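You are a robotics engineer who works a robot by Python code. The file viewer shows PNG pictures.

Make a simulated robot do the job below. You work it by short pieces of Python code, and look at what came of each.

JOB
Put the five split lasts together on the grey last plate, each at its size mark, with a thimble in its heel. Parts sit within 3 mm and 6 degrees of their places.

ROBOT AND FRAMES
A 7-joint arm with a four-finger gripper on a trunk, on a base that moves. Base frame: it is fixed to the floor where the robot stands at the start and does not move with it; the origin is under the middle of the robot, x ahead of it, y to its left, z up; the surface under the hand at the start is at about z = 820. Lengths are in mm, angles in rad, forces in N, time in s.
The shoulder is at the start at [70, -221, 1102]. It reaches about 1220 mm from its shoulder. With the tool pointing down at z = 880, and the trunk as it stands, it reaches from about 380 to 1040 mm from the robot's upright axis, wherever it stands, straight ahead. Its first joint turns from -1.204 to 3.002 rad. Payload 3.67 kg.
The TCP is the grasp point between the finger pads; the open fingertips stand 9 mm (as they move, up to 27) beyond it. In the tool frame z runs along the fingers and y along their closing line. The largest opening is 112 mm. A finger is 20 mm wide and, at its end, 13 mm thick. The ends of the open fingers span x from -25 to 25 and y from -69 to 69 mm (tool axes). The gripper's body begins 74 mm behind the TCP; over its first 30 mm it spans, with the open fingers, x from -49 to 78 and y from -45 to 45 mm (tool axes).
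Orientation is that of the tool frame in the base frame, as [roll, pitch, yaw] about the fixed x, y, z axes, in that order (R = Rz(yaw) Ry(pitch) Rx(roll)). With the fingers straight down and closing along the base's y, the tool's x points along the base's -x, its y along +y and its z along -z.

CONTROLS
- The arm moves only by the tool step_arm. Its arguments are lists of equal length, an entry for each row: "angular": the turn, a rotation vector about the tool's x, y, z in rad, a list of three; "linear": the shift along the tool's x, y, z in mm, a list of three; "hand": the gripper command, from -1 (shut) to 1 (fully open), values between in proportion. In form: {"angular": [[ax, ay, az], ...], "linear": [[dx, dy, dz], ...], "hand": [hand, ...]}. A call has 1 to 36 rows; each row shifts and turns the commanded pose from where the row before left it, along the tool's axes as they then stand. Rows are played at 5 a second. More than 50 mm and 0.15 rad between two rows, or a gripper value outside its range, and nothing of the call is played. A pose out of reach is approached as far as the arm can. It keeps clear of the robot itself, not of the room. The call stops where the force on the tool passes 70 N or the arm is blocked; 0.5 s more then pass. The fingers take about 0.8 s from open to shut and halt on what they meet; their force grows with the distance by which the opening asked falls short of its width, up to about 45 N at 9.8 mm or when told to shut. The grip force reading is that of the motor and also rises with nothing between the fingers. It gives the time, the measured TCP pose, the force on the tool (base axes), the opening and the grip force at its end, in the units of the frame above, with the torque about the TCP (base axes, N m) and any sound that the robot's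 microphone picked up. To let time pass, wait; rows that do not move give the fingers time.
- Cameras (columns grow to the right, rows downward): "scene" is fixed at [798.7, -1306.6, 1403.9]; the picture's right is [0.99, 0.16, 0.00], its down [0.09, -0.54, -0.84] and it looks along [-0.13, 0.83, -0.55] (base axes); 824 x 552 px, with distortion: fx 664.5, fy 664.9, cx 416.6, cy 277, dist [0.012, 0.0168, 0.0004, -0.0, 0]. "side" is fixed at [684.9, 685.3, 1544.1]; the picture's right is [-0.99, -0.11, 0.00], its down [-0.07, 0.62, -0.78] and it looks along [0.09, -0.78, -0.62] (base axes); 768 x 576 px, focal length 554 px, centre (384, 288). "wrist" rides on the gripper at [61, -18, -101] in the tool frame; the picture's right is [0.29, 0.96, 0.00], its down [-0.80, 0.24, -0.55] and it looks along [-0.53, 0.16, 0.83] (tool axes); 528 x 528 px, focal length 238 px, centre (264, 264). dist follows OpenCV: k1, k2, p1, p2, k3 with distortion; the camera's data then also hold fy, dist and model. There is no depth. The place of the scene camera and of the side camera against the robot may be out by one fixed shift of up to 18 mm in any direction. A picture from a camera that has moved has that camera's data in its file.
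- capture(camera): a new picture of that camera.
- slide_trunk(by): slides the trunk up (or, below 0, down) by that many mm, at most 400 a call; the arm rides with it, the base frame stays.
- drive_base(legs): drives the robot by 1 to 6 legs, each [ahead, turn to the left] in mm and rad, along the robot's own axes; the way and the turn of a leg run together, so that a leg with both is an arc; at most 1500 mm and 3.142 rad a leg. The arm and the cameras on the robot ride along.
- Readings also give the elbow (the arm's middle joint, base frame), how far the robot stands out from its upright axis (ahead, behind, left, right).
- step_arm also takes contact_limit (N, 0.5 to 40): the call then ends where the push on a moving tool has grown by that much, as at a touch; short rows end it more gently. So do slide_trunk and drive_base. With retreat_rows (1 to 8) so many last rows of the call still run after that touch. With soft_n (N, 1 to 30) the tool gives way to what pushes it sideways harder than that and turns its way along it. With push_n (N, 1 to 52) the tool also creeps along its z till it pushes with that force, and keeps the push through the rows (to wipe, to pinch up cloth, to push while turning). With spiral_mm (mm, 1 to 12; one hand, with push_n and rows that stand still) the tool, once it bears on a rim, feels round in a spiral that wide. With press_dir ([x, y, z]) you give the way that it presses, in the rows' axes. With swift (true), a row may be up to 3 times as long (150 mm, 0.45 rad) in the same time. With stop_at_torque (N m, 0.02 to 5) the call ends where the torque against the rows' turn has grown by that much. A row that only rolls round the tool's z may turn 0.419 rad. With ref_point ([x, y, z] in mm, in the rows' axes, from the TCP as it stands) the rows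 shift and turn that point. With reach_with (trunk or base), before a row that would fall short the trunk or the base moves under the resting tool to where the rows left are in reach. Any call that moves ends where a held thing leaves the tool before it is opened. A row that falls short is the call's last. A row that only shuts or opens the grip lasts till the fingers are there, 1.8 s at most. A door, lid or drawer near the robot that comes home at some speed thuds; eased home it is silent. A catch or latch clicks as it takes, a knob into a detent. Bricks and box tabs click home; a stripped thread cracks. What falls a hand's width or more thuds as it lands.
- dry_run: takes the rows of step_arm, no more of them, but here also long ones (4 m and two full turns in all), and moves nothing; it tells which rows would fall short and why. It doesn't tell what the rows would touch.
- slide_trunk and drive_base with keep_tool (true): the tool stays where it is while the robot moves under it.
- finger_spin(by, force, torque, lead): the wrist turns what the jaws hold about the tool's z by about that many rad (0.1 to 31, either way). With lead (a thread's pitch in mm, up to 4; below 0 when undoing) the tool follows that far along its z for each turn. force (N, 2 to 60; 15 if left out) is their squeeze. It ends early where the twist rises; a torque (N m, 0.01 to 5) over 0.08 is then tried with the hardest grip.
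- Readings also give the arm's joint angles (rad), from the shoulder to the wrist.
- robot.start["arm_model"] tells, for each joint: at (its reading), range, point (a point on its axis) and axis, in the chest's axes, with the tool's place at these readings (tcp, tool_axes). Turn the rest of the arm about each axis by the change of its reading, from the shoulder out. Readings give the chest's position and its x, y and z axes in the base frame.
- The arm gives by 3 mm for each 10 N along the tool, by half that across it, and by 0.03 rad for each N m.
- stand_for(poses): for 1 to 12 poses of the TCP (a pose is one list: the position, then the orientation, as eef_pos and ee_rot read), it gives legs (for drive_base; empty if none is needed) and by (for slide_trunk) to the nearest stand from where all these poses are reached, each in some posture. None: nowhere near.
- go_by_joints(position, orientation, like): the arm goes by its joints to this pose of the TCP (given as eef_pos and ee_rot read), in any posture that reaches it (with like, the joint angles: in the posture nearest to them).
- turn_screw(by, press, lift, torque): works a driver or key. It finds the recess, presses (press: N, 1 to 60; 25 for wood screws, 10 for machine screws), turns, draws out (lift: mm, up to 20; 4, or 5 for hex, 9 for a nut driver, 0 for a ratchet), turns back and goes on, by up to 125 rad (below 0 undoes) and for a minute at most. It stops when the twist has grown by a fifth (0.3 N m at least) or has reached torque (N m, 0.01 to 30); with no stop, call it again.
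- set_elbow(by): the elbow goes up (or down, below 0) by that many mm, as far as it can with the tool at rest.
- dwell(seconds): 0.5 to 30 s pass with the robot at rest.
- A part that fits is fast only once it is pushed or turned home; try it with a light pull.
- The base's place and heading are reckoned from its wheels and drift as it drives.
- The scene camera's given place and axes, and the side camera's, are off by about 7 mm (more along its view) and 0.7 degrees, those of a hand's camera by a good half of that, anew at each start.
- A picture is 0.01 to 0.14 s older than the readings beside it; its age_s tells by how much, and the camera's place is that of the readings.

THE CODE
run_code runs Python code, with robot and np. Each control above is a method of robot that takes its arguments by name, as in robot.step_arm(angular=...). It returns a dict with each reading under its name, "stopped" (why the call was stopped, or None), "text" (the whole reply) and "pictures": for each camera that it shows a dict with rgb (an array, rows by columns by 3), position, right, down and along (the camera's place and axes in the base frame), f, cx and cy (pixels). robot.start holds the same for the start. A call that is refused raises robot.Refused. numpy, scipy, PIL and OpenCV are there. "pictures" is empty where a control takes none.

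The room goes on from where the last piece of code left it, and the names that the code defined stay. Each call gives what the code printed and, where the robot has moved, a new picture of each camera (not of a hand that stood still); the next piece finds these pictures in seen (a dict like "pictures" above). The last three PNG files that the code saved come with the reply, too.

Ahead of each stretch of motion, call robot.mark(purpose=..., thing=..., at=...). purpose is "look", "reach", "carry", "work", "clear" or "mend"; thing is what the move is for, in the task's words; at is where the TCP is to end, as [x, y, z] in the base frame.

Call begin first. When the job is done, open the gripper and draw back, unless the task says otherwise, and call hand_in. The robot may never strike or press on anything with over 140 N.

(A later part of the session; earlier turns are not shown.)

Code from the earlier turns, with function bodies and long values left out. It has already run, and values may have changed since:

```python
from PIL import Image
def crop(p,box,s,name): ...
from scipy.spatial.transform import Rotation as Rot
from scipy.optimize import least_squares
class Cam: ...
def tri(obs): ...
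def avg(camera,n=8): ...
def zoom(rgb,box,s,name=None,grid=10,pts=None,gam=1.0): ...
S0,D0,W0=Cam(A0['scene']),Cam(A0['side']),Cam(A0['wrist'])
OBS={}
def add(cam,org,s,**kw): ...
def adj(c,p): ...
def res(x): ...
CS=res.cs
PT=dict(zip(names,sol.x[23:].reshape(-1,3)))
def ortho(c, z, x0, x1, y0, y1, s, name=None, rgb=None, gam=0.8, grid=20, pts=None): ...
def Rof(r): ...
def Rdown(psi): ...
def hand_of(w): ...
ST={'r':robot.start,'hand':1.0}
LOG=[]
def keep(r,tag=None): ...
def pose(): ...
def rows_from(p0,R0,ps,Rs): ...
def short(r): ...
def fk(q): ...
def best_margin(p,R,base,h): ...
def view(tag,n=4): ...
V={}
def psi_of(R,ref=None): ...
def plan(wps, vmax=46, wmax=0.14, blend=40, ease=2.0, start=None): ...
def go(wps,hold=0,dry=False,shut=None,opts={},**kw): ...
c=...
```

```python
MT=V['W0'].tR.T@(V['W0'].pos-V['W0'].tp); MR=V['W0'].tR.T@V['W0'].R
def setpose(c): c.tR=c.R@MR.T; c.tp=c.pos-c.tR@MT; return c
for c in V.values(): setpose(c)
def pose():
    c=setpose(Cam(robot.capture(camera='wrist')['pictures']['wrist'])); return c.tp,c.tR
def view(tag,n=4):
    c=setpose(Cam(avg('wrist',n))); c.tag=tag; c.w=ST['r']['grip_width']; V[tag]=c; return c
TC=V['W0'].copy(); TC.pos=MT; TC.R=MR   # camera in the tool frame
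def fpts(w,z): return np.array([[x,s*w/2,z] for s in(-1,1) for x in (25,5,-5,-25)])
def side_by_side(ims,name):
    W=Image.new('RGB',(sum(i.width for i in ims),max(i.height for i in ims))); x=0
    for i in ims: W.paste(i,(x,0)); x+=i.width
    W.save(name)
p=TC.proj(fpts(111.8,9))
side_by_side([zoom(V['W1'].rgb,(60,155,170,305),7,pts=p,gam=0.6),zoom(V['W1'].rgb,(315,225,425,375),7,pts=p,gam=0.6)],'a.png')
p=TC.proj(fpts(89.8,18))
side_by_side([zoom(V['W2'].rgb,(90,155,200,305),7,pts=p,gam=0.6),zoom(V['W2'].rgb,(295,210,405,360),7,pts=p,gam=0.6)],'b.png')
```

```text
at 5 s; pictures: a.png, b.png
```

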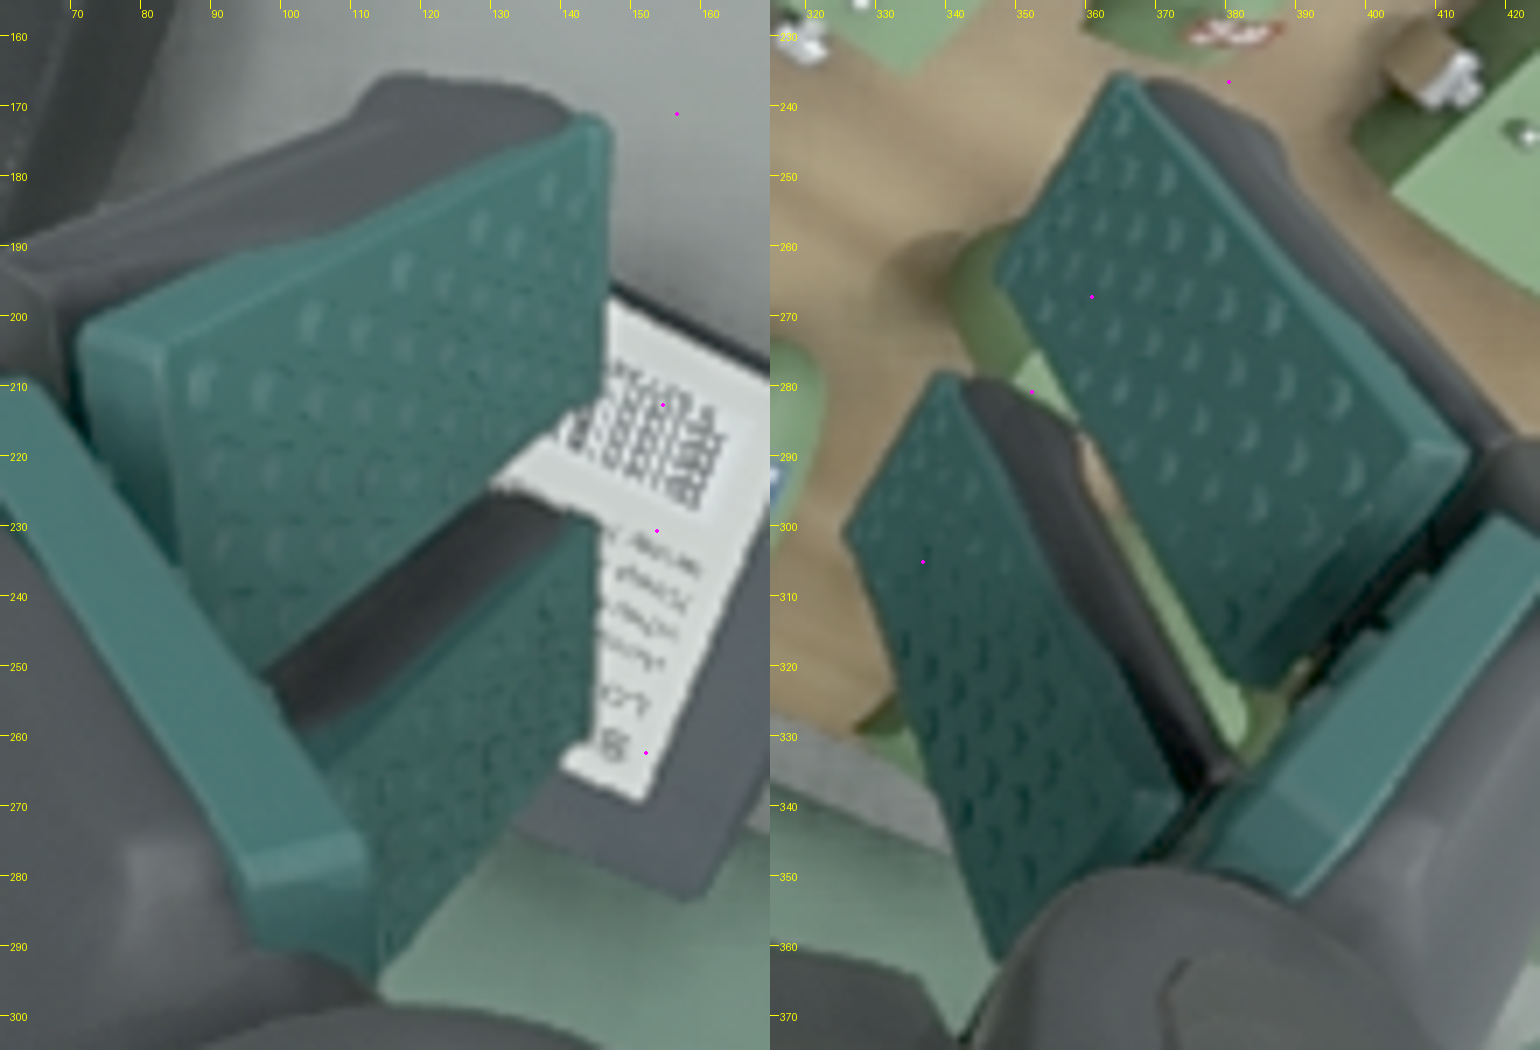

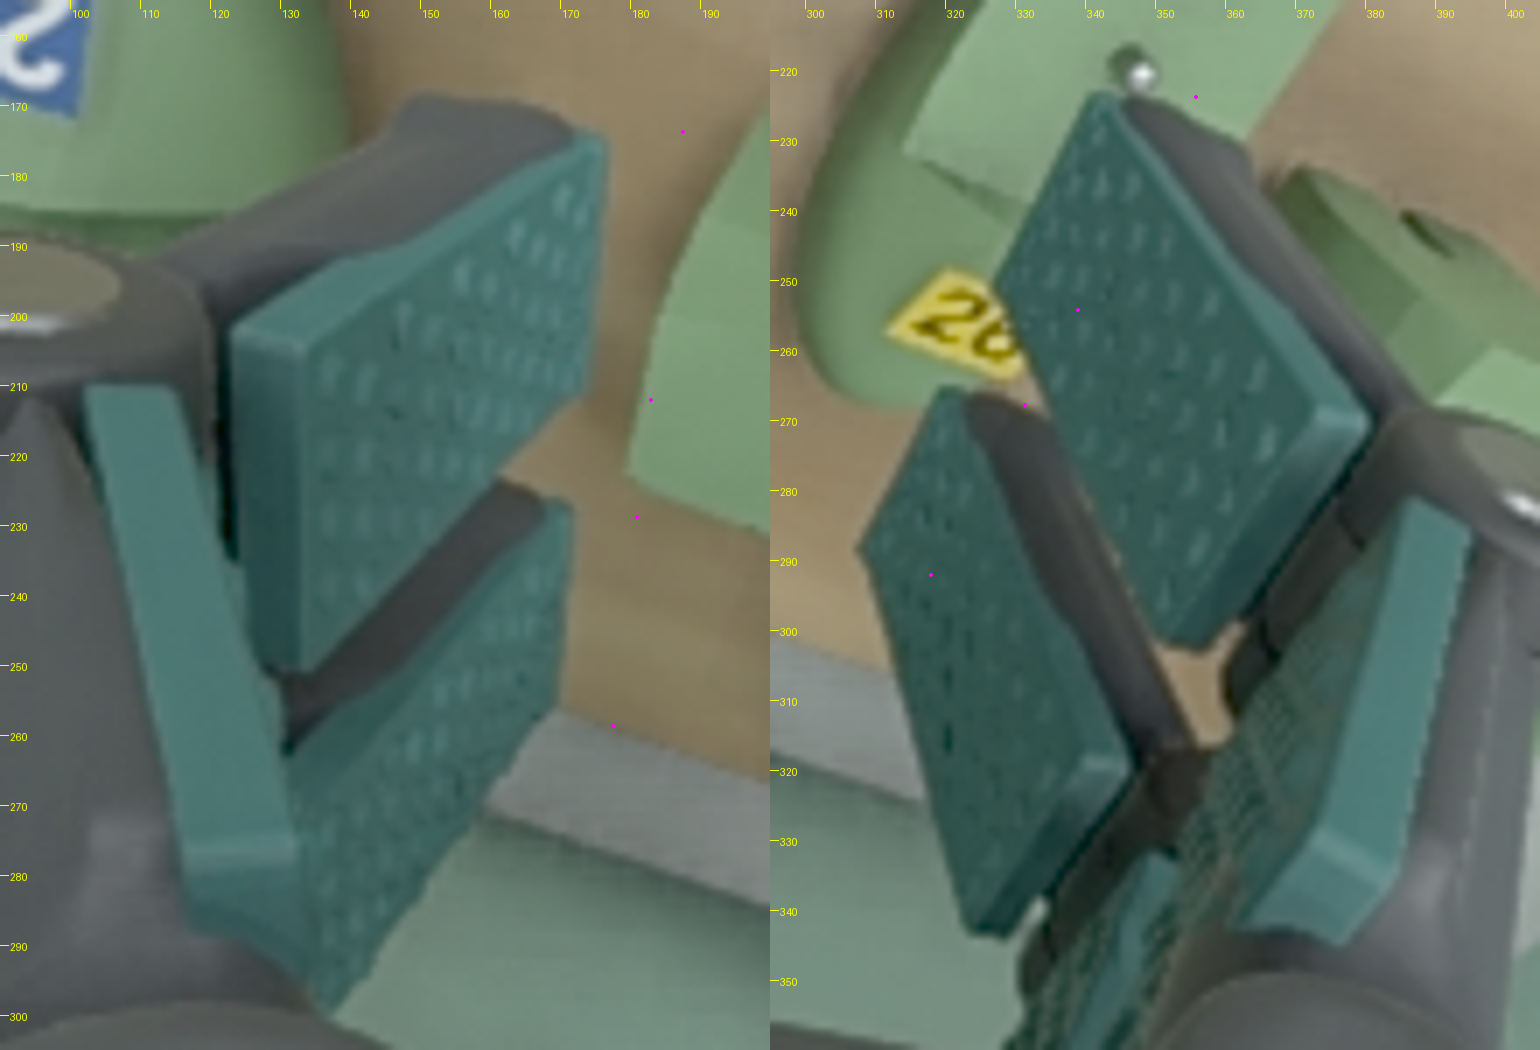

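```python
add('W1',(170,70),6,b_a=(796,54),b_b=(170,1232),t1=(848,436),t2=(693,685),t3=(563,893),t4=(453,1071),t5=(358,1224),f30a=(1013,853),f30b=(947,930),f30r=(840,904),f30l=(987,993),c24h=(57,347))
add('W2',(60,20),5,h26=(577,253),h30=(752,1006))
add('W2',(260,90),7,f26b=(687,808),f26a=(617,914),f26l=(582,660),f26r=(840,790),i28fr=(252,98),i28fl=(64,440),i28tr=(605,487),i28tl=(497,642))
add('D',(220,330),7,f26l=(777,581),f26r=(750,756),i28tr=(873,490),i28tl=(774,480))
add('W1',(0,60),3,h32=(1501,727),f32a=(1302,576),f32b=(1269,553))
FOBS=[] # (width,side,x,upper,uv)
def fadd(w,side,org,s,off,lst):
    for x,up,u,v in lst: FOBS.append((w,side,x,up,np.array(org)+np.array([u-off,v])/s))
fadd(111.8,-1,(60,155),7,0,[(25,0,612,118),(5,0,603,408),(-5,0,598,520),(-25,0,592,742),(25,1,160,352)])
fadd(111.8,1,(315,225),7,770,[(25,0,1113,68),(5,0,995,275),(-5,0,937,370),(-25,0,840,535),(25,1,1418,445),(5,1,1232,682)])
fadd(89.8,-1,(90,155),7,0,[(25,0,609,137),(5,0,588,398),(-5,0,575,505),(-25,0,560,705),(25,1,303,348),(5,1,303,672)])
fadd(89.8,1,(295,210),7,770,[(25,0,1095,88),(5,0,990,292),(-5,0,940,385),(-25,0,858,548),(25,1,1318,410),(5,1,1165,642),(-5,1,1090,762),(-25,1,965,932)])
def mountcam(c,m,e=None):
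    c=c.copy(); tR=c.tR; tp=c.tp
    if e is not None: tp=tp+e[:3]; tR=Rot.from_rotvec(e[3:]).as_matrix()@tR
    c.pos=tp+tR@(MT+m[:3]); c.R=tR@Rot.from_rotvec(m[3:6]).as_matrix()@MR; c.tp=tp; c.tR=tR; return c
from scipy.sparse import lil_matrix
def bundle(verbose=True):
    global CS,PT,MNT,TCc,ZT
    names=[k for k,v in OBS.items() if len(v)>1]; vs=[k for k in V if any(k in OBS[n] for n in names)]; ws=sorted({f[0] for f in FOBS})
    base=dict(S=CS['S'],D=CS['D'],**{k:(CS[k] if k in CS else mountcam(V[k],MNT)) for k in vs})
    X0=np.array([tri([(base[c],uv) for c,uv in OBS[k].items()])[0] for k in names])
    nv=len(vs); o1=18+6*nv; o2=o1+2+len(ws)+4
    byc={c:([i for i,k in enumerate(names) if c in OBS[k]],np.array([OBS[k][c] for k in names if c in OBS[k]])) for c in ['S','D']+vs}
    ip=[i for i,k in enumerate(names) if k[0] in 'cpl']; ib=[i for i,k in enumerate(names) if k[:2]=='b_']
    def res(x):
        cs={'S':adj(S0,x[:6]),'D':adj(D0,x[6:12])}; m=x[12:18]; r=[x[:3]/20,x[3:6]/.015,x[6:9]/20,x[9:12]/.015,m[:3]/4,m[3:]/.006]
        for i,k in enumerate(vs):
            e=x[18+6*i:24+6*i]; cs[k]=mountcam(V[k],m,e); r+=[e/(np.array([.5,.5,.5,.002,.002,.002]) if k!='W0' else np.array([8,8,.5,.002,.002,.015]))]
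        X=x[o2:].reshape(-1,3)
        for c,(ii,uv) in byc.items(): r.append(((cs[c].proj(X[ii])-uv)/(0.4 if c in 'SD' else 0.5)).ravel())
        r+=[(X[ip,2]-x[o1])/.2,(X[ib,2]-x[o1+1])/.2]
        tc=TC.copy(); tc.pos=MT+m[:3]; tc.R=Rot.from_rotvec(m[3:]).as_matrix()@MR; zt=dict(zip(ws,x[o1+2:])); pl,dw,dxo,dxi=x[o2-4:o2]
        F=np.array([[xx+np.sign(xx)*(dxo if abs(xx)>10 else dxi),s*(w+dw)/2,zt[w]-up*pl] for w,s,xx,up,uv in FOBS]); fr=(tc.proj(F)-np.array([f[4] for f in FOBS]))
        r+=[fr.ravel()/1.0,[(zt[111.8]-9)/.7,dw/1.,dxo/.5,dxi/.5]]
        res.o=cs,tc,zt,fr; return np.concatenate(r)
    x0=np.r_[np.zeros(12),MNT,np.zeros(6*nv),830,820,[18]*len(ws),37,0,0,0,X0.ravel()]
    sc=np.ones(len(x0)); 
    for a in range(3+nv): sc[6*a+3:6*a+6]=.002
    s=least_squares(res,x0,loss='soft_l1',x_scale=sc); res(s.x); CS,TCc,ZT,fr=res.o; MNT=s.x[12:18]; PT=dict(zip(names,s.x[o2:].reshape(-1,3)))
    J=s.jac; sd=np.sqrt(np.diag(np.linalg.inv(J.T@J)))
    print('mount',MNT[:3],MNT[3:]*1000,'sd',sd[12:15],sd[15:18]*1000,'zplate,zboard',s.x[o1:o1+2],sd[o1],'tips',{k:round(v,1) for k,v in ZT.items()},s.x[o2-4:o2],'finger rms',fr.std().round(2))
    for i,k in enumerate(vs): e=s.x[18+6*i:24+6*i]; print(k,e[:3],e[3:]*1000)
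    for k in names:
        rr={c:np.round(CS[c].proj(PT[k])-uv,1) for c,uv in OBS[k].items()}
        if (verbose is True and k[0]!='l') or max(np.abs(v).max() for v in rr.values())>1.2: print(k,PT[k],*[f'{c}{v}' for c,v in rr.items()])
MNT=np.zeros(6); bundle()
```

```text
mount [ 2.5   6.26 -4.9 ] [0.85 2.9  5.31] sd [0.78 0.48 1.47] [2.94 3.79 2.31] zplate,zboard [834.21 824.37] 2.0708817210312596 tips {89.8: np.float64(18.1), 111.8: np.float64(9.1)} [45.37  0.76 -0.19  0.22] finger rms 1.06
W0 [1.25 2.65 0.01] [ 0.3  -0.25  1.69]
W1 [0.16 0.03 0.39] [ 0.92 -1.31 -0.57]
W2 [-0.18 -0.03 -0.37] [-0.26  0.19 -0.27]
c24t [ 547.3  -424.92  834.14] S[-0.  -0.4] D[ 0.2 -0.3] W0[-0.2  0.2]
c24h [ 804.52 -411.35  834.09] S[ 0.  -0.7] D[ 0.1 -0.6] W0[-0.   0.8] W1[-0.  -0.1]
p24a [ 678.79 -465.96  834.25] S[0.  0.2] D[-0.   0.3] W0[ 0.  -0.1]
p24b [ 694.68 -465.48  834.25] S[0.  0.2] D[0.1 0.2] W0[ 0. -0.]
p26a [ 679.75 -559.56  834.24] S[-0.   0.1] D[-0.1  0.1] W0[ 0.1 -0. ]
p26b [ 700.83 -558.37  834.26] S[0.1 0.1] D[-0.   0.2] W0[ 0.1 -0.3]
p28a [ 680.76 -652.71  834.22] S[0. 0.] D[0.  0.1]
p28b [ 706.99 -651.14  834.22] S[-0.  0.] D[-0.   0.1]
c32t [ 571.46 -892.77  834.16] S[-0.1 -0.1] D[-0.2 -0.8]
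c32h [ 828.75 -879.15  834.18] S[-0. -0.] D[-0.  -0.4]
p30a [ 681.8  -745.96  834.22] S[-0.  0.] D[-0.1  0.1]
p30b [ 712.76 -744.09  834.22] S[0. 0.] D[0.  0.1]
p32a [ 682.76 -838.76  834.22] S[0. 0.] D[0.1 0.1]
p32b [ 718.82 -836.81  834.2 ] S[-0. -0.] D[-0. -0.]
t1 [ 716.78 -249.23  849.91] S[-0.1  0.1] D[ 0.  -0.1] W1[0.  0.1]
t2 [ 781.84 -245.33  850.01] S[-0.1  0.1] D[-0.1 -0.1] W1[0.  0.1]
t3 [ 846.37 -241.49  849.82] S[-0.   0.1] D[-0.1 -0.1] W1[0.1 0. ]
t4 [ 911.22 -237.56  849.77] S[-0.1  0. ] D[-0.1 -0. ] W1[-0.  0.]
t5 [ 975.79 -233.76  850.  ] S[-0. -0.] D[0.  0.1] W1[-0.1  0.1]
b_a [ 665.54 -301.77  824.37] S[-0.  -0.2] D[-0.   0.2] W1[-0.2 -0.1]
f30a [ 767.92 -152.41  859.78] S[ 0.1 -0.1] D[-0.   0.1] W1[-0.  -0.3]
f30b [ 794.   -152.06  860.02] S[-0.1 -0.1] D[-0.1  0.1] W1[-0.1 -0.2]
f28a [967.   -71.7  858.22] S[-0.1  0. ] D[-0.1 -0. ]
f28b [988.31 -67.45 857.83] S[-0.  0.] D[-0. -0.]
f30l [ 803.81 -125.37  852.72] S[-0.1  0.1] D[-0.1 -0.1] W1[0.1 0.1]
f30r [ 806.06 -177.83  853.16] S[-0.  0.] D[ 0. -0.] W1[0. 0.]
f28r [1004.5   -89.39  851.34] S[ 0.5 -0.1] D[0.5 0.1]
b_d [625.91 334.32 824.37] S[-0.1 -0. ] D[-0.  0.]
b_c [993.24 357.65 824.37] S[-0.4  0.1] D[-0.2 -0.1]
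h28 [728.15 299.85 888.61] S[0.1 0. ] D[0.1 0. ]
h32 [726.64 190.63 897.57] S[ 0.  -0.1] D[0.1 0. ] W1[-0.1 -0. ]
h24 [886.9  233.56 881.25] S[-0.  0.] D[-0. -0.]
h30 [911.74  35.85 893.32] S[ 0.3 -0. ] D[-0.1 -0.1] W2[ 0.2 -0.2]
h26 [824.82 -23.91 885.01] S[0.  0.1] D[-0.  -0.3] W2[ 0.1 -0. ]
f32a [729.61  36.1  861.31] S[-0.1  0.5] D[-0.1 -0.1] W1[0.3 0.3]
f32b [730.96   7.   861.35] S[-0.1  0.3] D[ 0.  -0.1] W1[0.1 0.3]
f26b [844.13 161.07 856.3 ] S[ 0.1 -0.3] D[0.1 0.1] W2[-0.1 -0.1]
f26a [861.93 162.51 856.48] S[ 0.  -0.2] D[0.1 0.1] W2[-0.2  0. ]
f24b [936.68 311.71 853.96] S[-0.  0.] D[-0. -0.]
b_b [1032.71 -278.76  824.37] D[0.2 0.2] W1[-0.2  0.3]
f26l [834.89 137.23 850.14] W2[ 0.  -0.1] D[-0.1 -0. ]
f26r [832.22 182.9  849.64] W2[ 0.  -0.1] D[-0.1 -0. ]
i28tr [815.47 120.96 863.54] W2[-0.   0.1] D[0.1 0. ]
i28tl [837.42 120.41 863.49] W2[-0.1  0.1] D[0.2 0. ]
at 5 s; pictures: none, as the robot has not moved
```

```python
robot.mark(purpose='reach',thing='forepart of last 24',at=[905,309,912])
r=go([(898,270,945,None,None),(905,309,912,np.pi+0.14,68)])
c=view('W3'); print(c.tp,np.degrees(psi_of(c.tR)),c.tR[:,2]*1000); zoom(c.rgb,(120,40,400,340),5,'a.png',grid=20,gam=0.8)
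```

```text
8 rows; err [-1.5 -0.1  1.8]
t 6.7 pos [903.5, 308.9, 913.8] psi -171.77 z [0. 5.] F [-0.3, -0.9, 0.1] M [0.01, -0.03, -0.04] w 68.6 gf 0.0 stop None
    joint angles: [2.295, -0.236, 0.232, 1.382, -0.023, -0.885, 0.499] | joints allow a turn about the tool's z of: [0.349, -4.189]
[904.67 307.94 913.46] -171.68066553493307 [    0.32     2.64 -1000.  ]
at 7 s; pictures: scene, wrist, side, a.png
```

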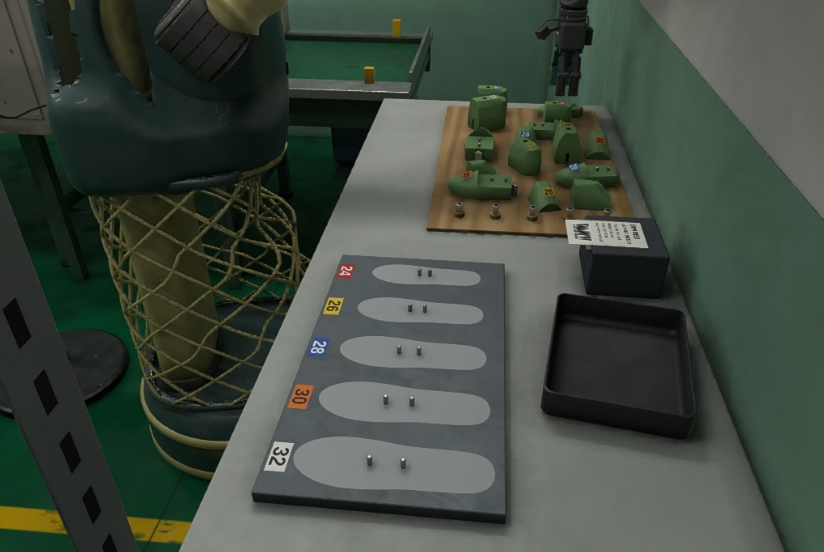

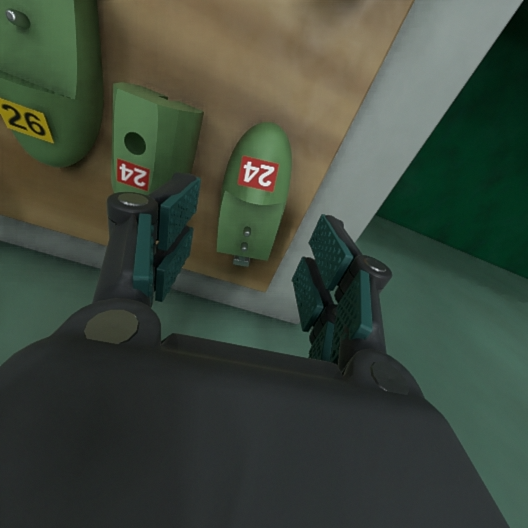

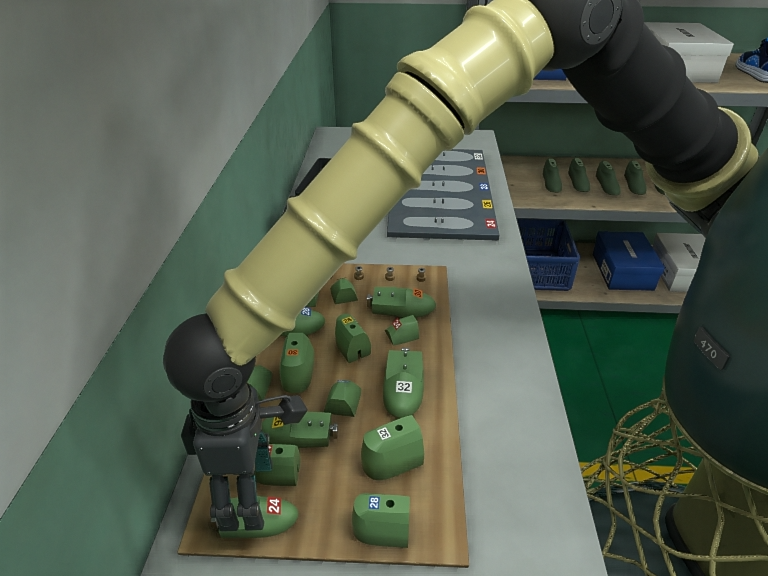

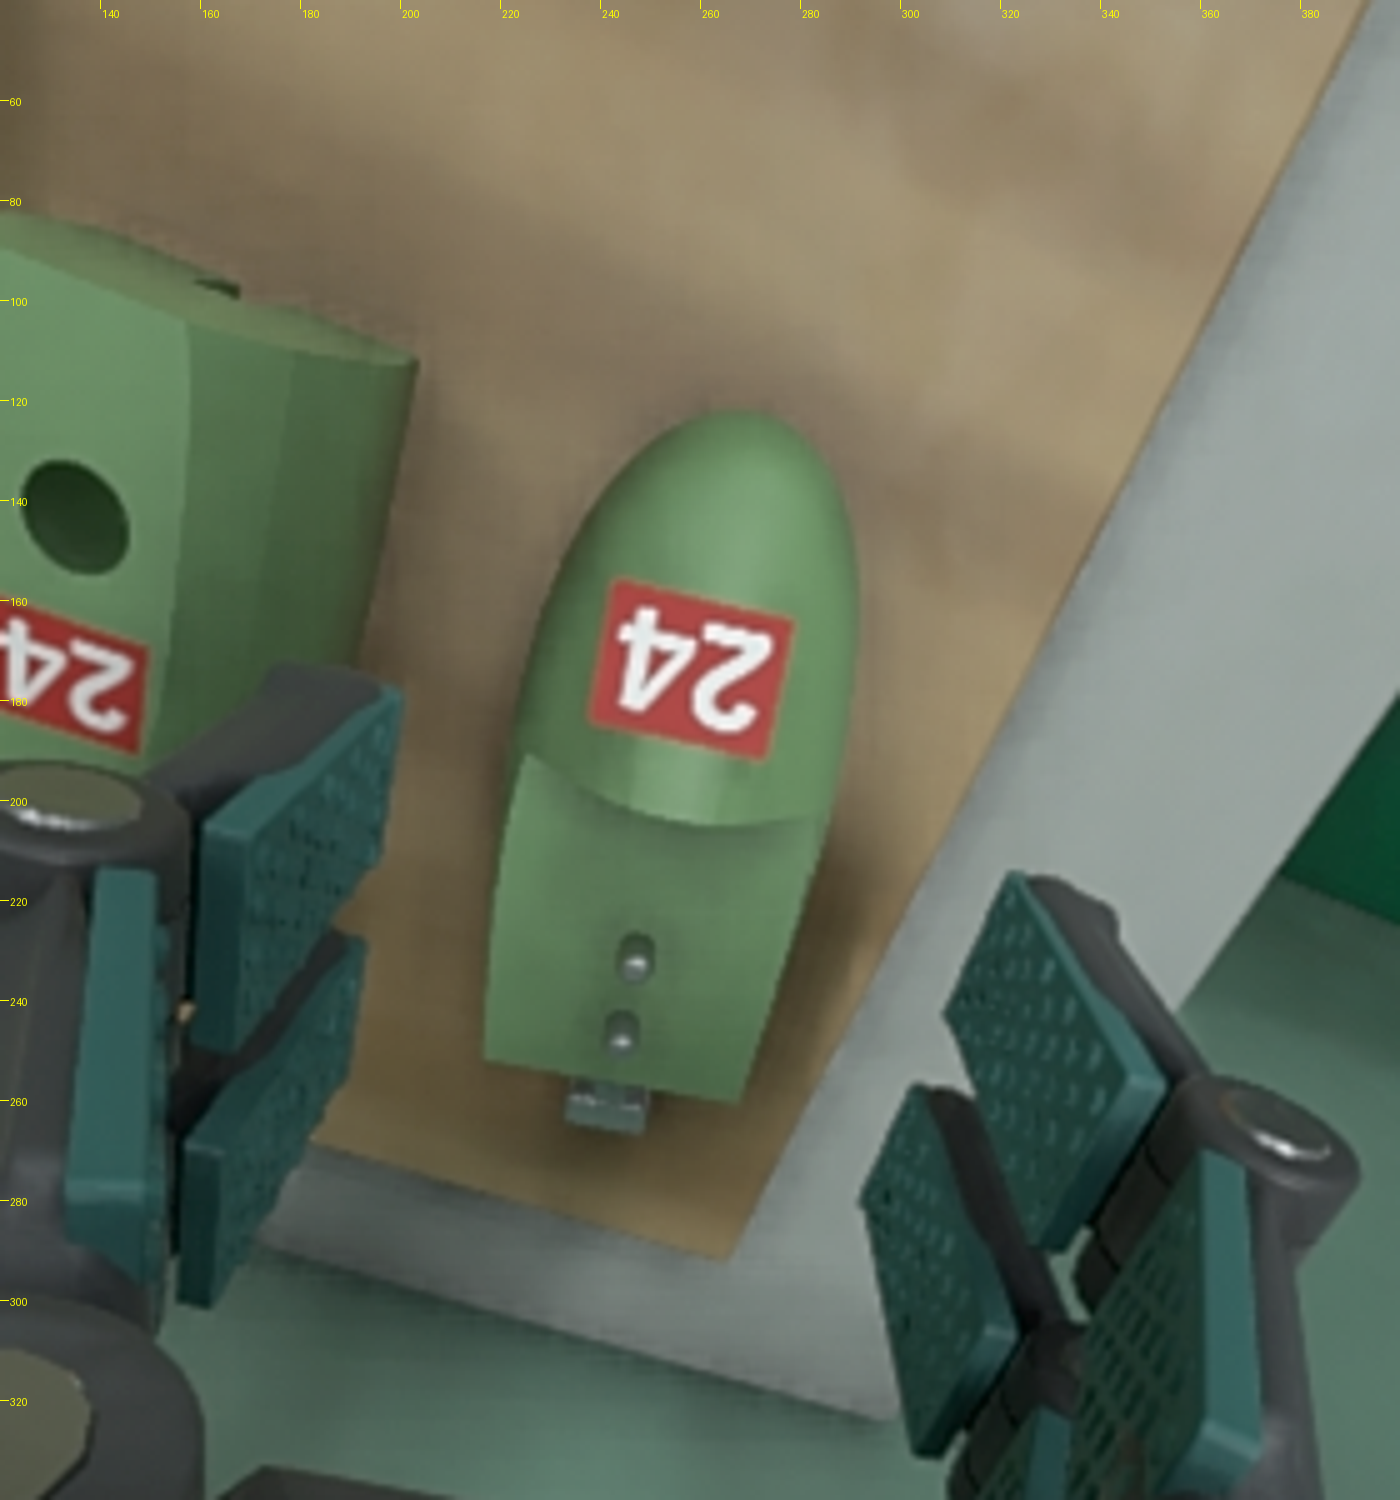

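```python
add('W3',(120,40),5,f24a=(635,965),f24b=(621,1040),f24r=(484,1058),f24l=(741,1103),f24sr=(527,753),h24=(76,517),b_c=(727,1260),s24a=(613,577),s24b=(796,622),s24c=(766,760),s24d=(587,720))
add('D',(170,410),5,f24r=(261,449),f24l=(246,605),s24a=(556,442),s24b=(553,521),s24c=(484,516),s24d=(488,435))
add('W2',(260,90),7,s24a=(1132,1281),s24b=(1253,1302),s24c=(1217,1404))
fadd(68.6,-1,(120,40),5,0,[(25,0,403,690),(5,0,379,860),(-5,0,367,938),(-25,0,350,1070),(25,1,246,835),(5,1,236,1050),(-5,1,219,1156),(-25,1,208,1308)])
fadd(68.6,1,(120,40),5,0,[(25,0,1011,870),(5,0,942,1015),(-5,0,911,1085),(-25,0,859,1202),(25,1,1128,1077),(5,1,1040,1248),(-5,1,985,1333),(-25,1,915,1452)])
bundle(False)
for k in ['f24a','f24b','f24r','f24l','h24','s24a','s24b','s24c','s24d']: print(k,PT[k])
ortho(CS['W3'],PT['f24l'][2],835,975,260,360,9,'a.png',grid=10)
zoom(V['W3'].rgb,(0,0,220,220),6,'b.png',grid=20,gam=0.8)
```

```text
mount [ 3.29  6.25 -7.64] [3.17 6.74 3.55] sd [0.81 0.41 1.56] [2.54 3.55 1.81] zplate,zboard [835.99 826.07] 1.822472256016534 tips {68.6: np.float64(24.1), 89.8: np.float64(18.5), 111.8: np.float64(9.1)} [46.45  3.16  0.02  0.39] finger rms 1.05
W0 [2.03 1.65 0.03] [ 0.31 -0.4   1.49]
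W1 [0.25 0.03 0.51] [ 1.8  -2.12 -0.45]
W2 [-0.71  0.   -0.49] [-0.1   0.67 -0.12]
W3 [ 0.18 -0.04 -0.02] [-0.03 -0.43 -0.07]
f24a [920.01 308.89 857.24]
f24b [933.86 311.93 855.96]
f24r [950.04 293.59 849.54]
f24l [939.26 336.17 850.59]
h24 [884.6  232.7  883.03]
s24a [871.43 285.61 854.67]
s24b [866.11 308.96 855.54]
s24c [882.34 312.57 862.3 ]
s24d [888.23 288.92 859.68]
at 7 s; pictures: a.png, b.png
```

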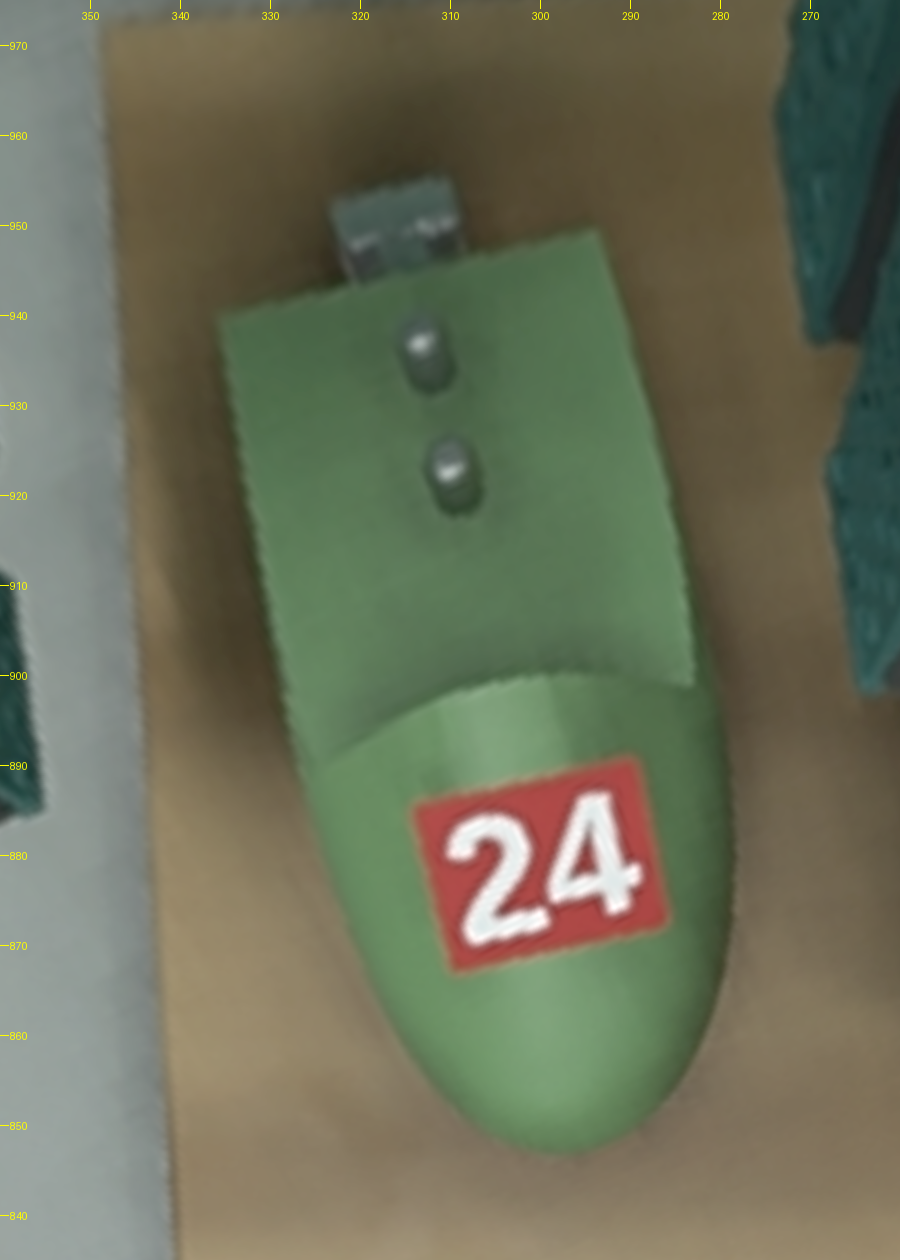

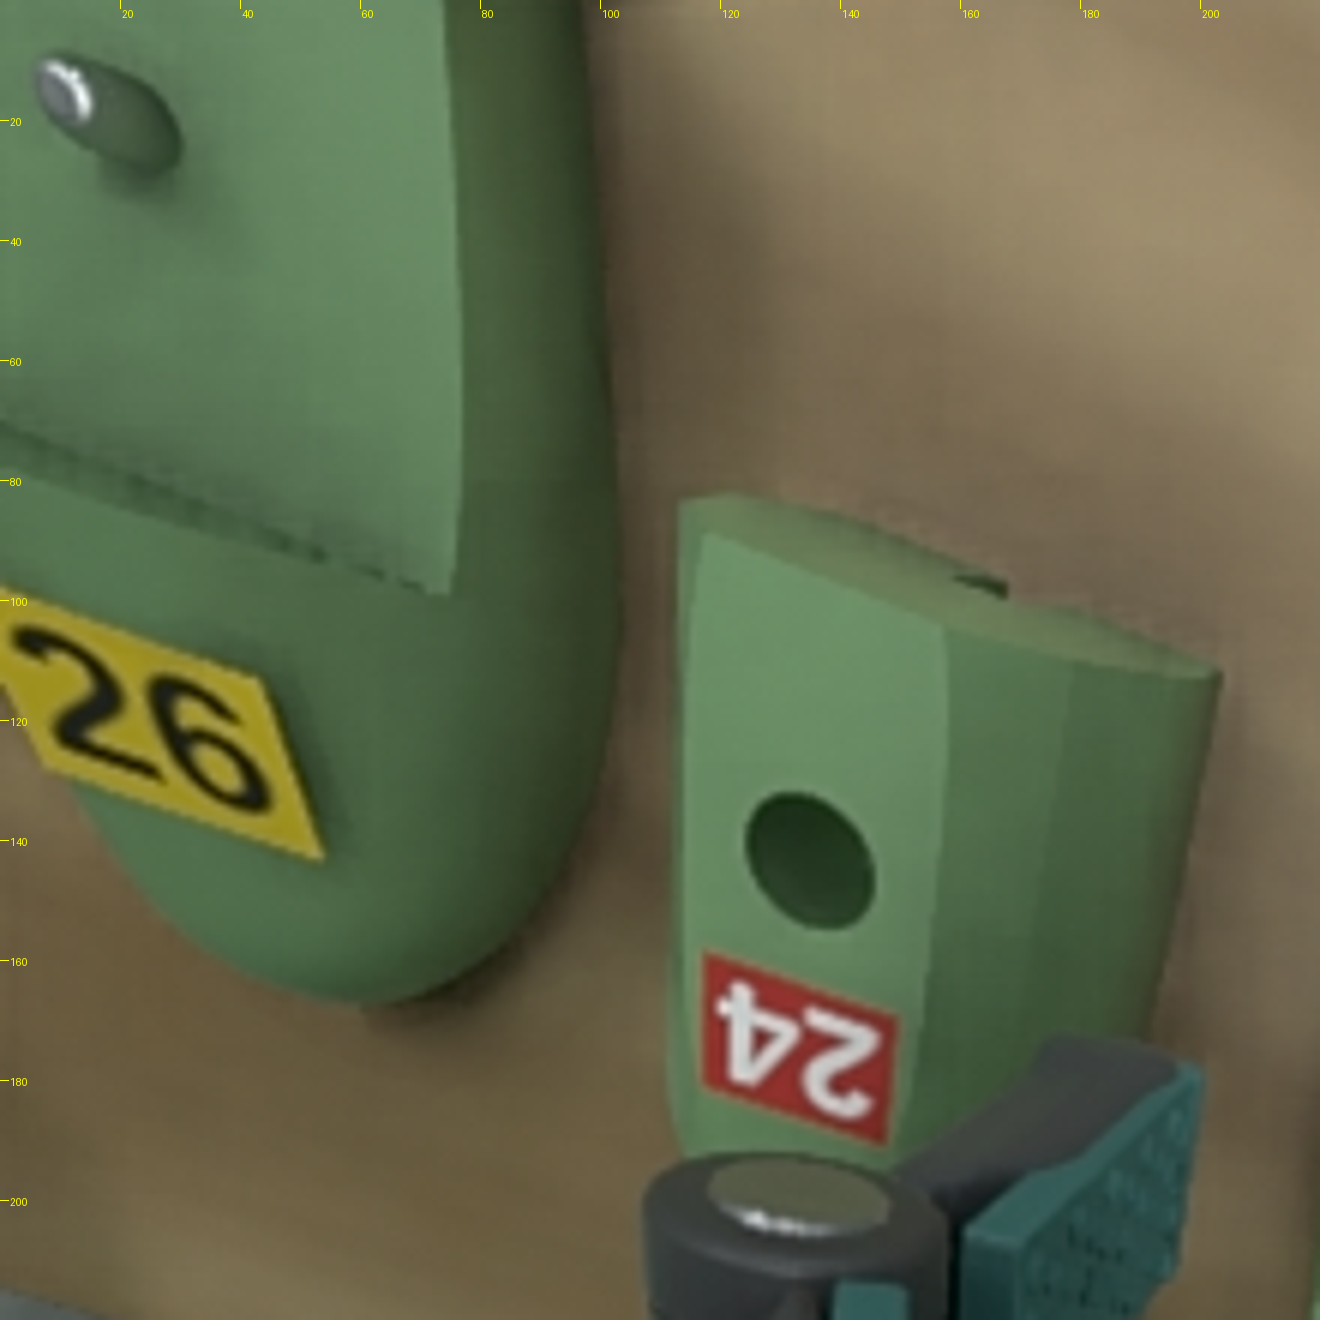

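```python
c=CS['W3']; print(c.pos,c.tp)
for z in (832,838,844):
    print(z,'heel side',c.onz([[203.5,112],[198,140],[192,170]],z)[:,:2].round(1).tolist())
print('heel top',c.onz([[117,89],[157,104.3],[135,143.4],[117.4,158.6],[149.8,169.3],[147.8,190.7],[116.8,180.8]],883))
def green(rgb):
    a=rgb.astype(float); return (a[...,1]-a[...,0])/(a.sum(-1)+20)
def frame(o,h): 
    e=np.array([np.cos(h),np.sin(h),0]); return lambda s,t=0,z=0: np.asarray(o)+np.multiply.outer(s,e)+np.multiply.outer(t,np.array([-e[1],e[0],0]))+np.multiply.outer(z,[0,0,1.])
F=frame([944.6,314.7,0],np.radians(12.6)); g=green(c.rgb).astype(np.float32)
from scipy.ndimage import map_coordinates
for s in range(-90,-20,8):
    t=np.arange(-36,36,.1); uv=c.proj(F(s+0*t,t,838+0*t))-.5; v=map_coordinates(g,[uv[:,1],uv[:,0]],order=1)>0.02; v|=np.abs(t)<14
    i0=np.where(~v&(t<0))[0]; i1=np.where(~v&(t>0))[0]
    print(s,t[i0.max()].round(1) if len(i0) else None,t[i1.min()].round(1) if len(i1) else None)
```

```text
[ 842.57  286.66 1021.51] [904.85 307.9  913.43]
832 heel side [[861.4, 251.4], [879.2, 252.8], [900.8, 254.4]]
838 heel side [[860.8, 252.5], [878.1, 253.9], [898.9, 255.4]]
844 heel side [[860.2, 253.6], [876.9, 254.9], [897.1, 256.4]]
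heel top [[864.59 221.45 883.  ]
 [862.74 239.62 883.  ]
 [884.68 232.54 883.  ]
 [896.24 225.06 883.  ]
 [894.49 241.86 883.  ]
 [906.92 242.94 883.  ]
 [908.58 226.07 883.  ]]
-90 -14.1 17.1
-82 -17.7 21.1
-74 -20.7 14.0
-66 -14.1 14.0
-58 -14.1 14.0
-50 -24.9 26.1
-42 -25.1 26.5
-34 -25.2 26.2
-26 -25.1 26.1
at 7 s; pictures: none, as the robot has not moved
```

```python
g=F(-44,1.5); ps=np.pi+np.radians(12.6)
robot.mark(purpose='reach',thing='forepart of last 24',at=[g[0],g[1],857])
r=go([(g[0],g[1],893,ps,60,8),(g[0],g[1],857,ps,60)],vmax=10,ease=1,opts=dict(contact_limit=6))
c=view('W4'); print(c.tp,np.degrees(psi_of(c.tR)),c.tR[:,2]*1000); zoom(c.rgb,(120,40,400,340),5,'a.png',grid=20,gam=0.8)
```

```text
7 rows; err [-1.73 -0.37 -1.5 ]
t 9.3 pos [899.6, 306.2, 855.5] psi -167.70 z [3. 6.] F [0.4, -0.3, 0.1] M [0.01, 0.01, -0.02] w 60.6 gf 0.2 stop None
    joint angles: [2.231, -0.241, 0.229, 1.403, -0.047, -0.799, 0.45] | joints allow a turn about the tool's z of: [0.524, -4.014]
[900.31 305.47 856.5 ] -167.73378040907767 [   7.44    3.62 -999.97]
at 9 s; pictures: scene, wrist, side, a.png
```

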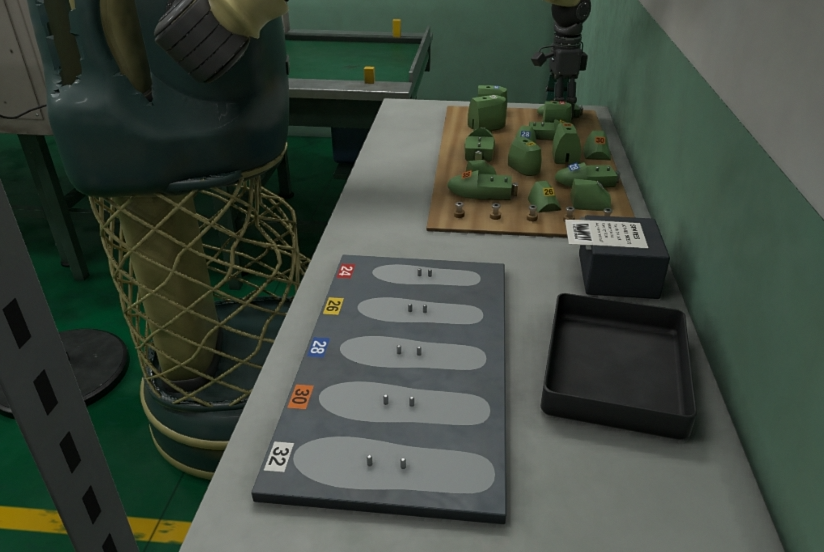

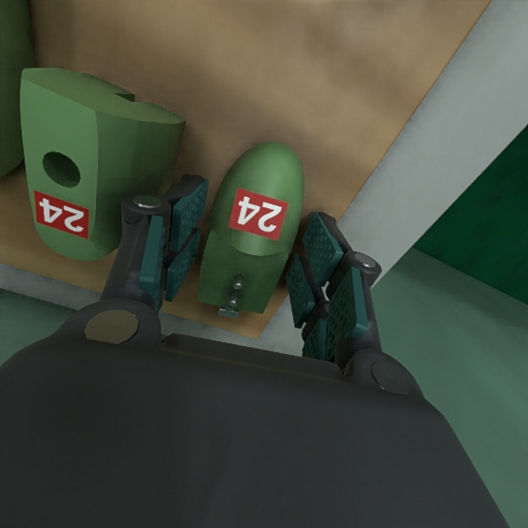

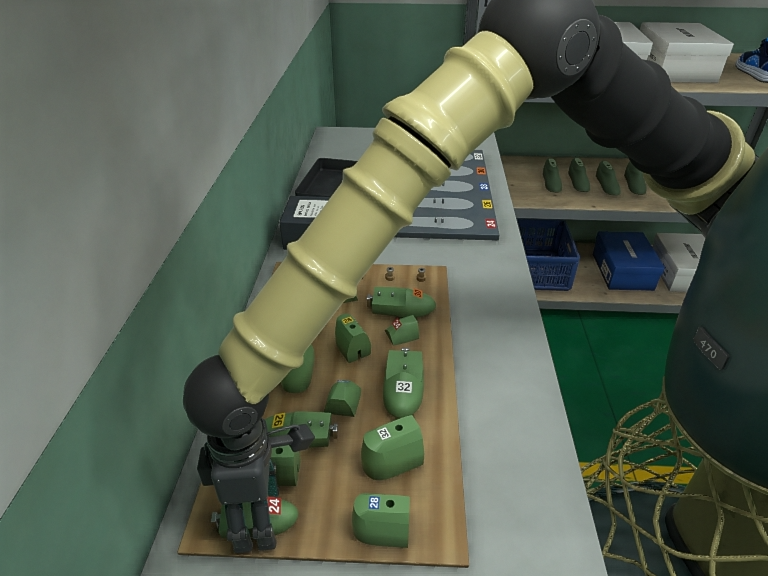

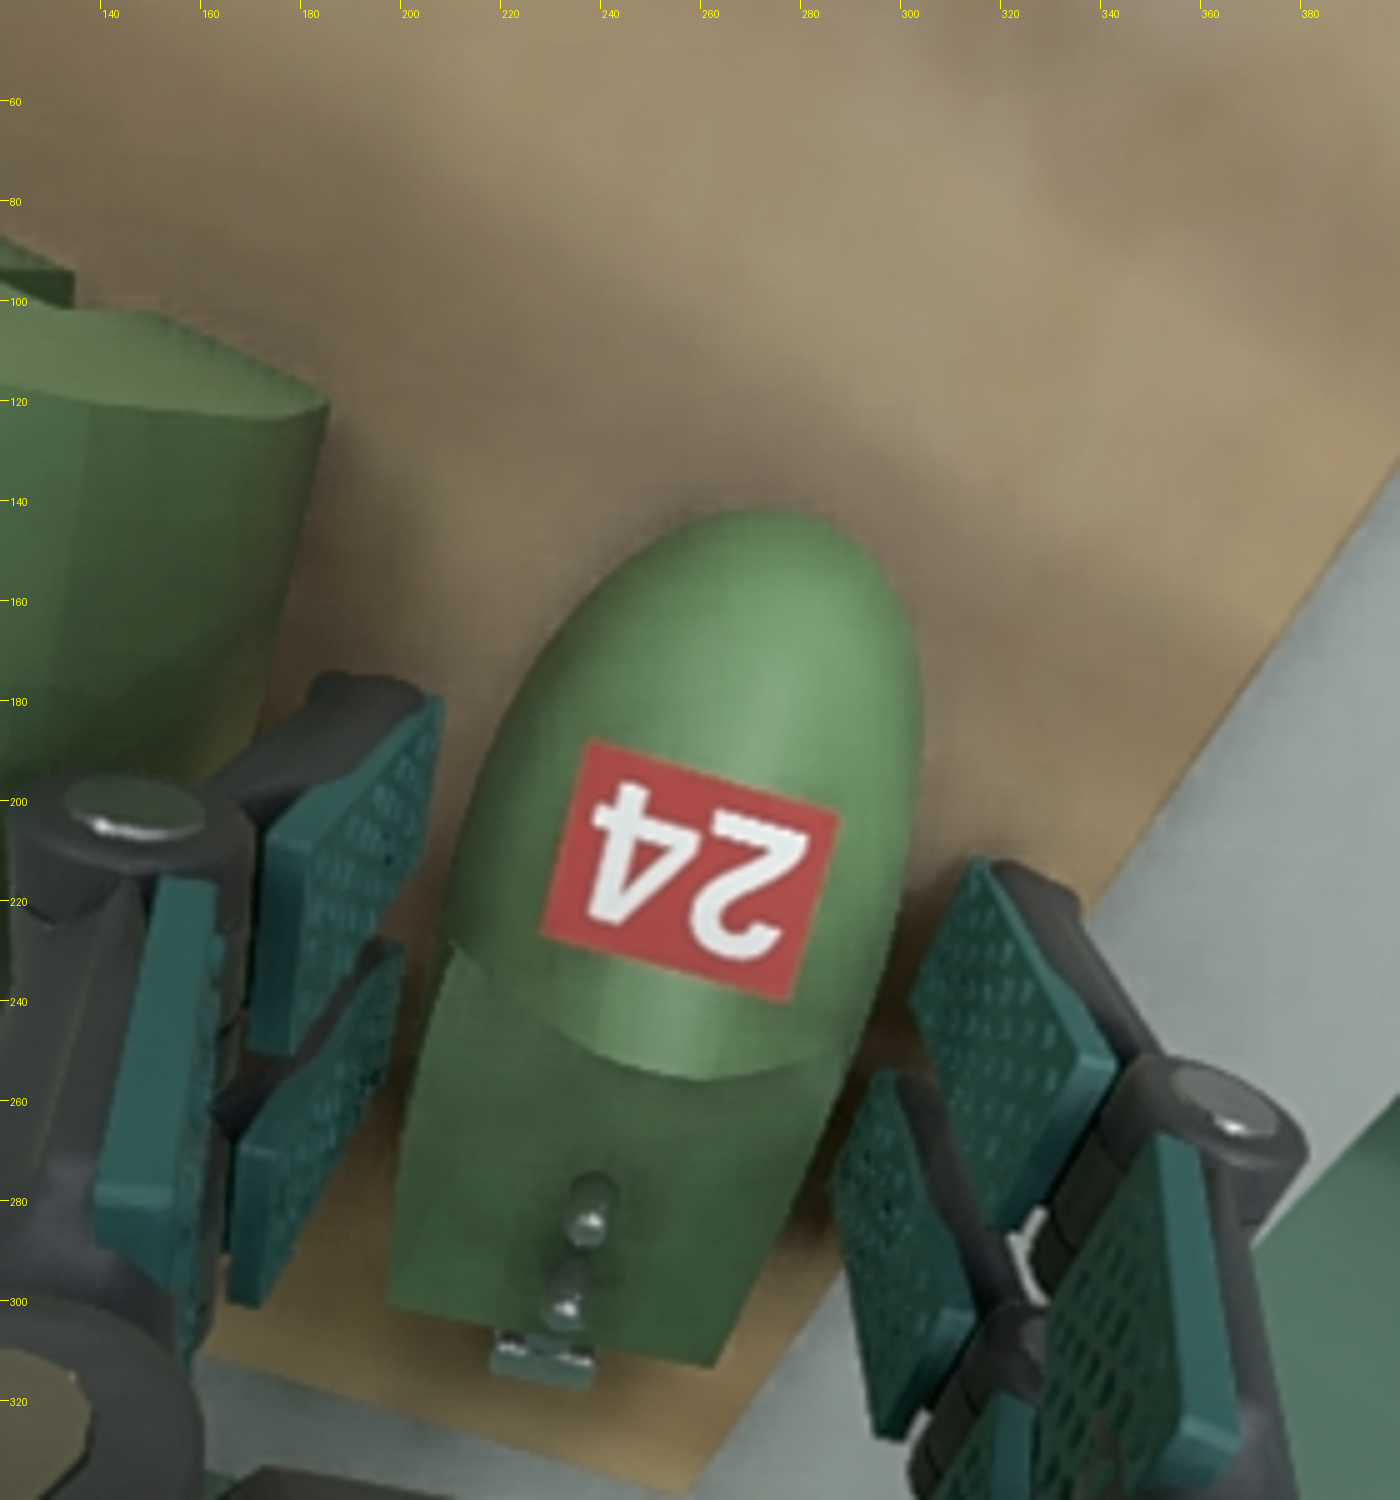

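```python
add('W4',(120,40),5,f24a=(590,1226),f24b=(566,1311),f24r=(385,1301),f24l=(714,1367),f24sr=(453,941),b_c=(689,1494),s24a=(590,737),s24b=(841,815),s24c=(790,1003),s24d=(541,934))
def grip(w,n=1):
    h=hand_of(w); r=keep(robot.step_arm(angular=[[0,0,0]]*n,linear=[[0,0,0]]*n,hand=[h]*n)); ST['hand']=h; short(r); return r
r=grip(0)
c=view('W5'); print(c.tp,np.degrees(psi_of(c.tR)),c.tR[:,2]*1000); zoom(c.rgb,(120,40,400,340),5,'a.png',grid=20,gam=0.8)
zoom(V['W4'].rgb,(0,50,220,280),6,'b.png',grid=20,gam=0.8)
```

```text
t 10.3 pos [899.8, 306.1, 855.6] psi -167.82 z [3. 4.] F [-0.8, -0.3, 0.7] M [-0.02, 0.03, -0.01] w 51.0 gf 44.5 stop None
    mean force: [-0.29, -0.14, 0.49] | joint angles: [2.231, -0.243, 0.229, 1.4, -0.047, -0.803, 0.452] | joints allow a turn about the tool's z of: [0.524, -4.014]
[901.23 306.17 856.09] -167.75984196757238 [   6.46    1.84 -999.98]
at 10 s; pictures: scene, wrist, side, a.png, b.png
```

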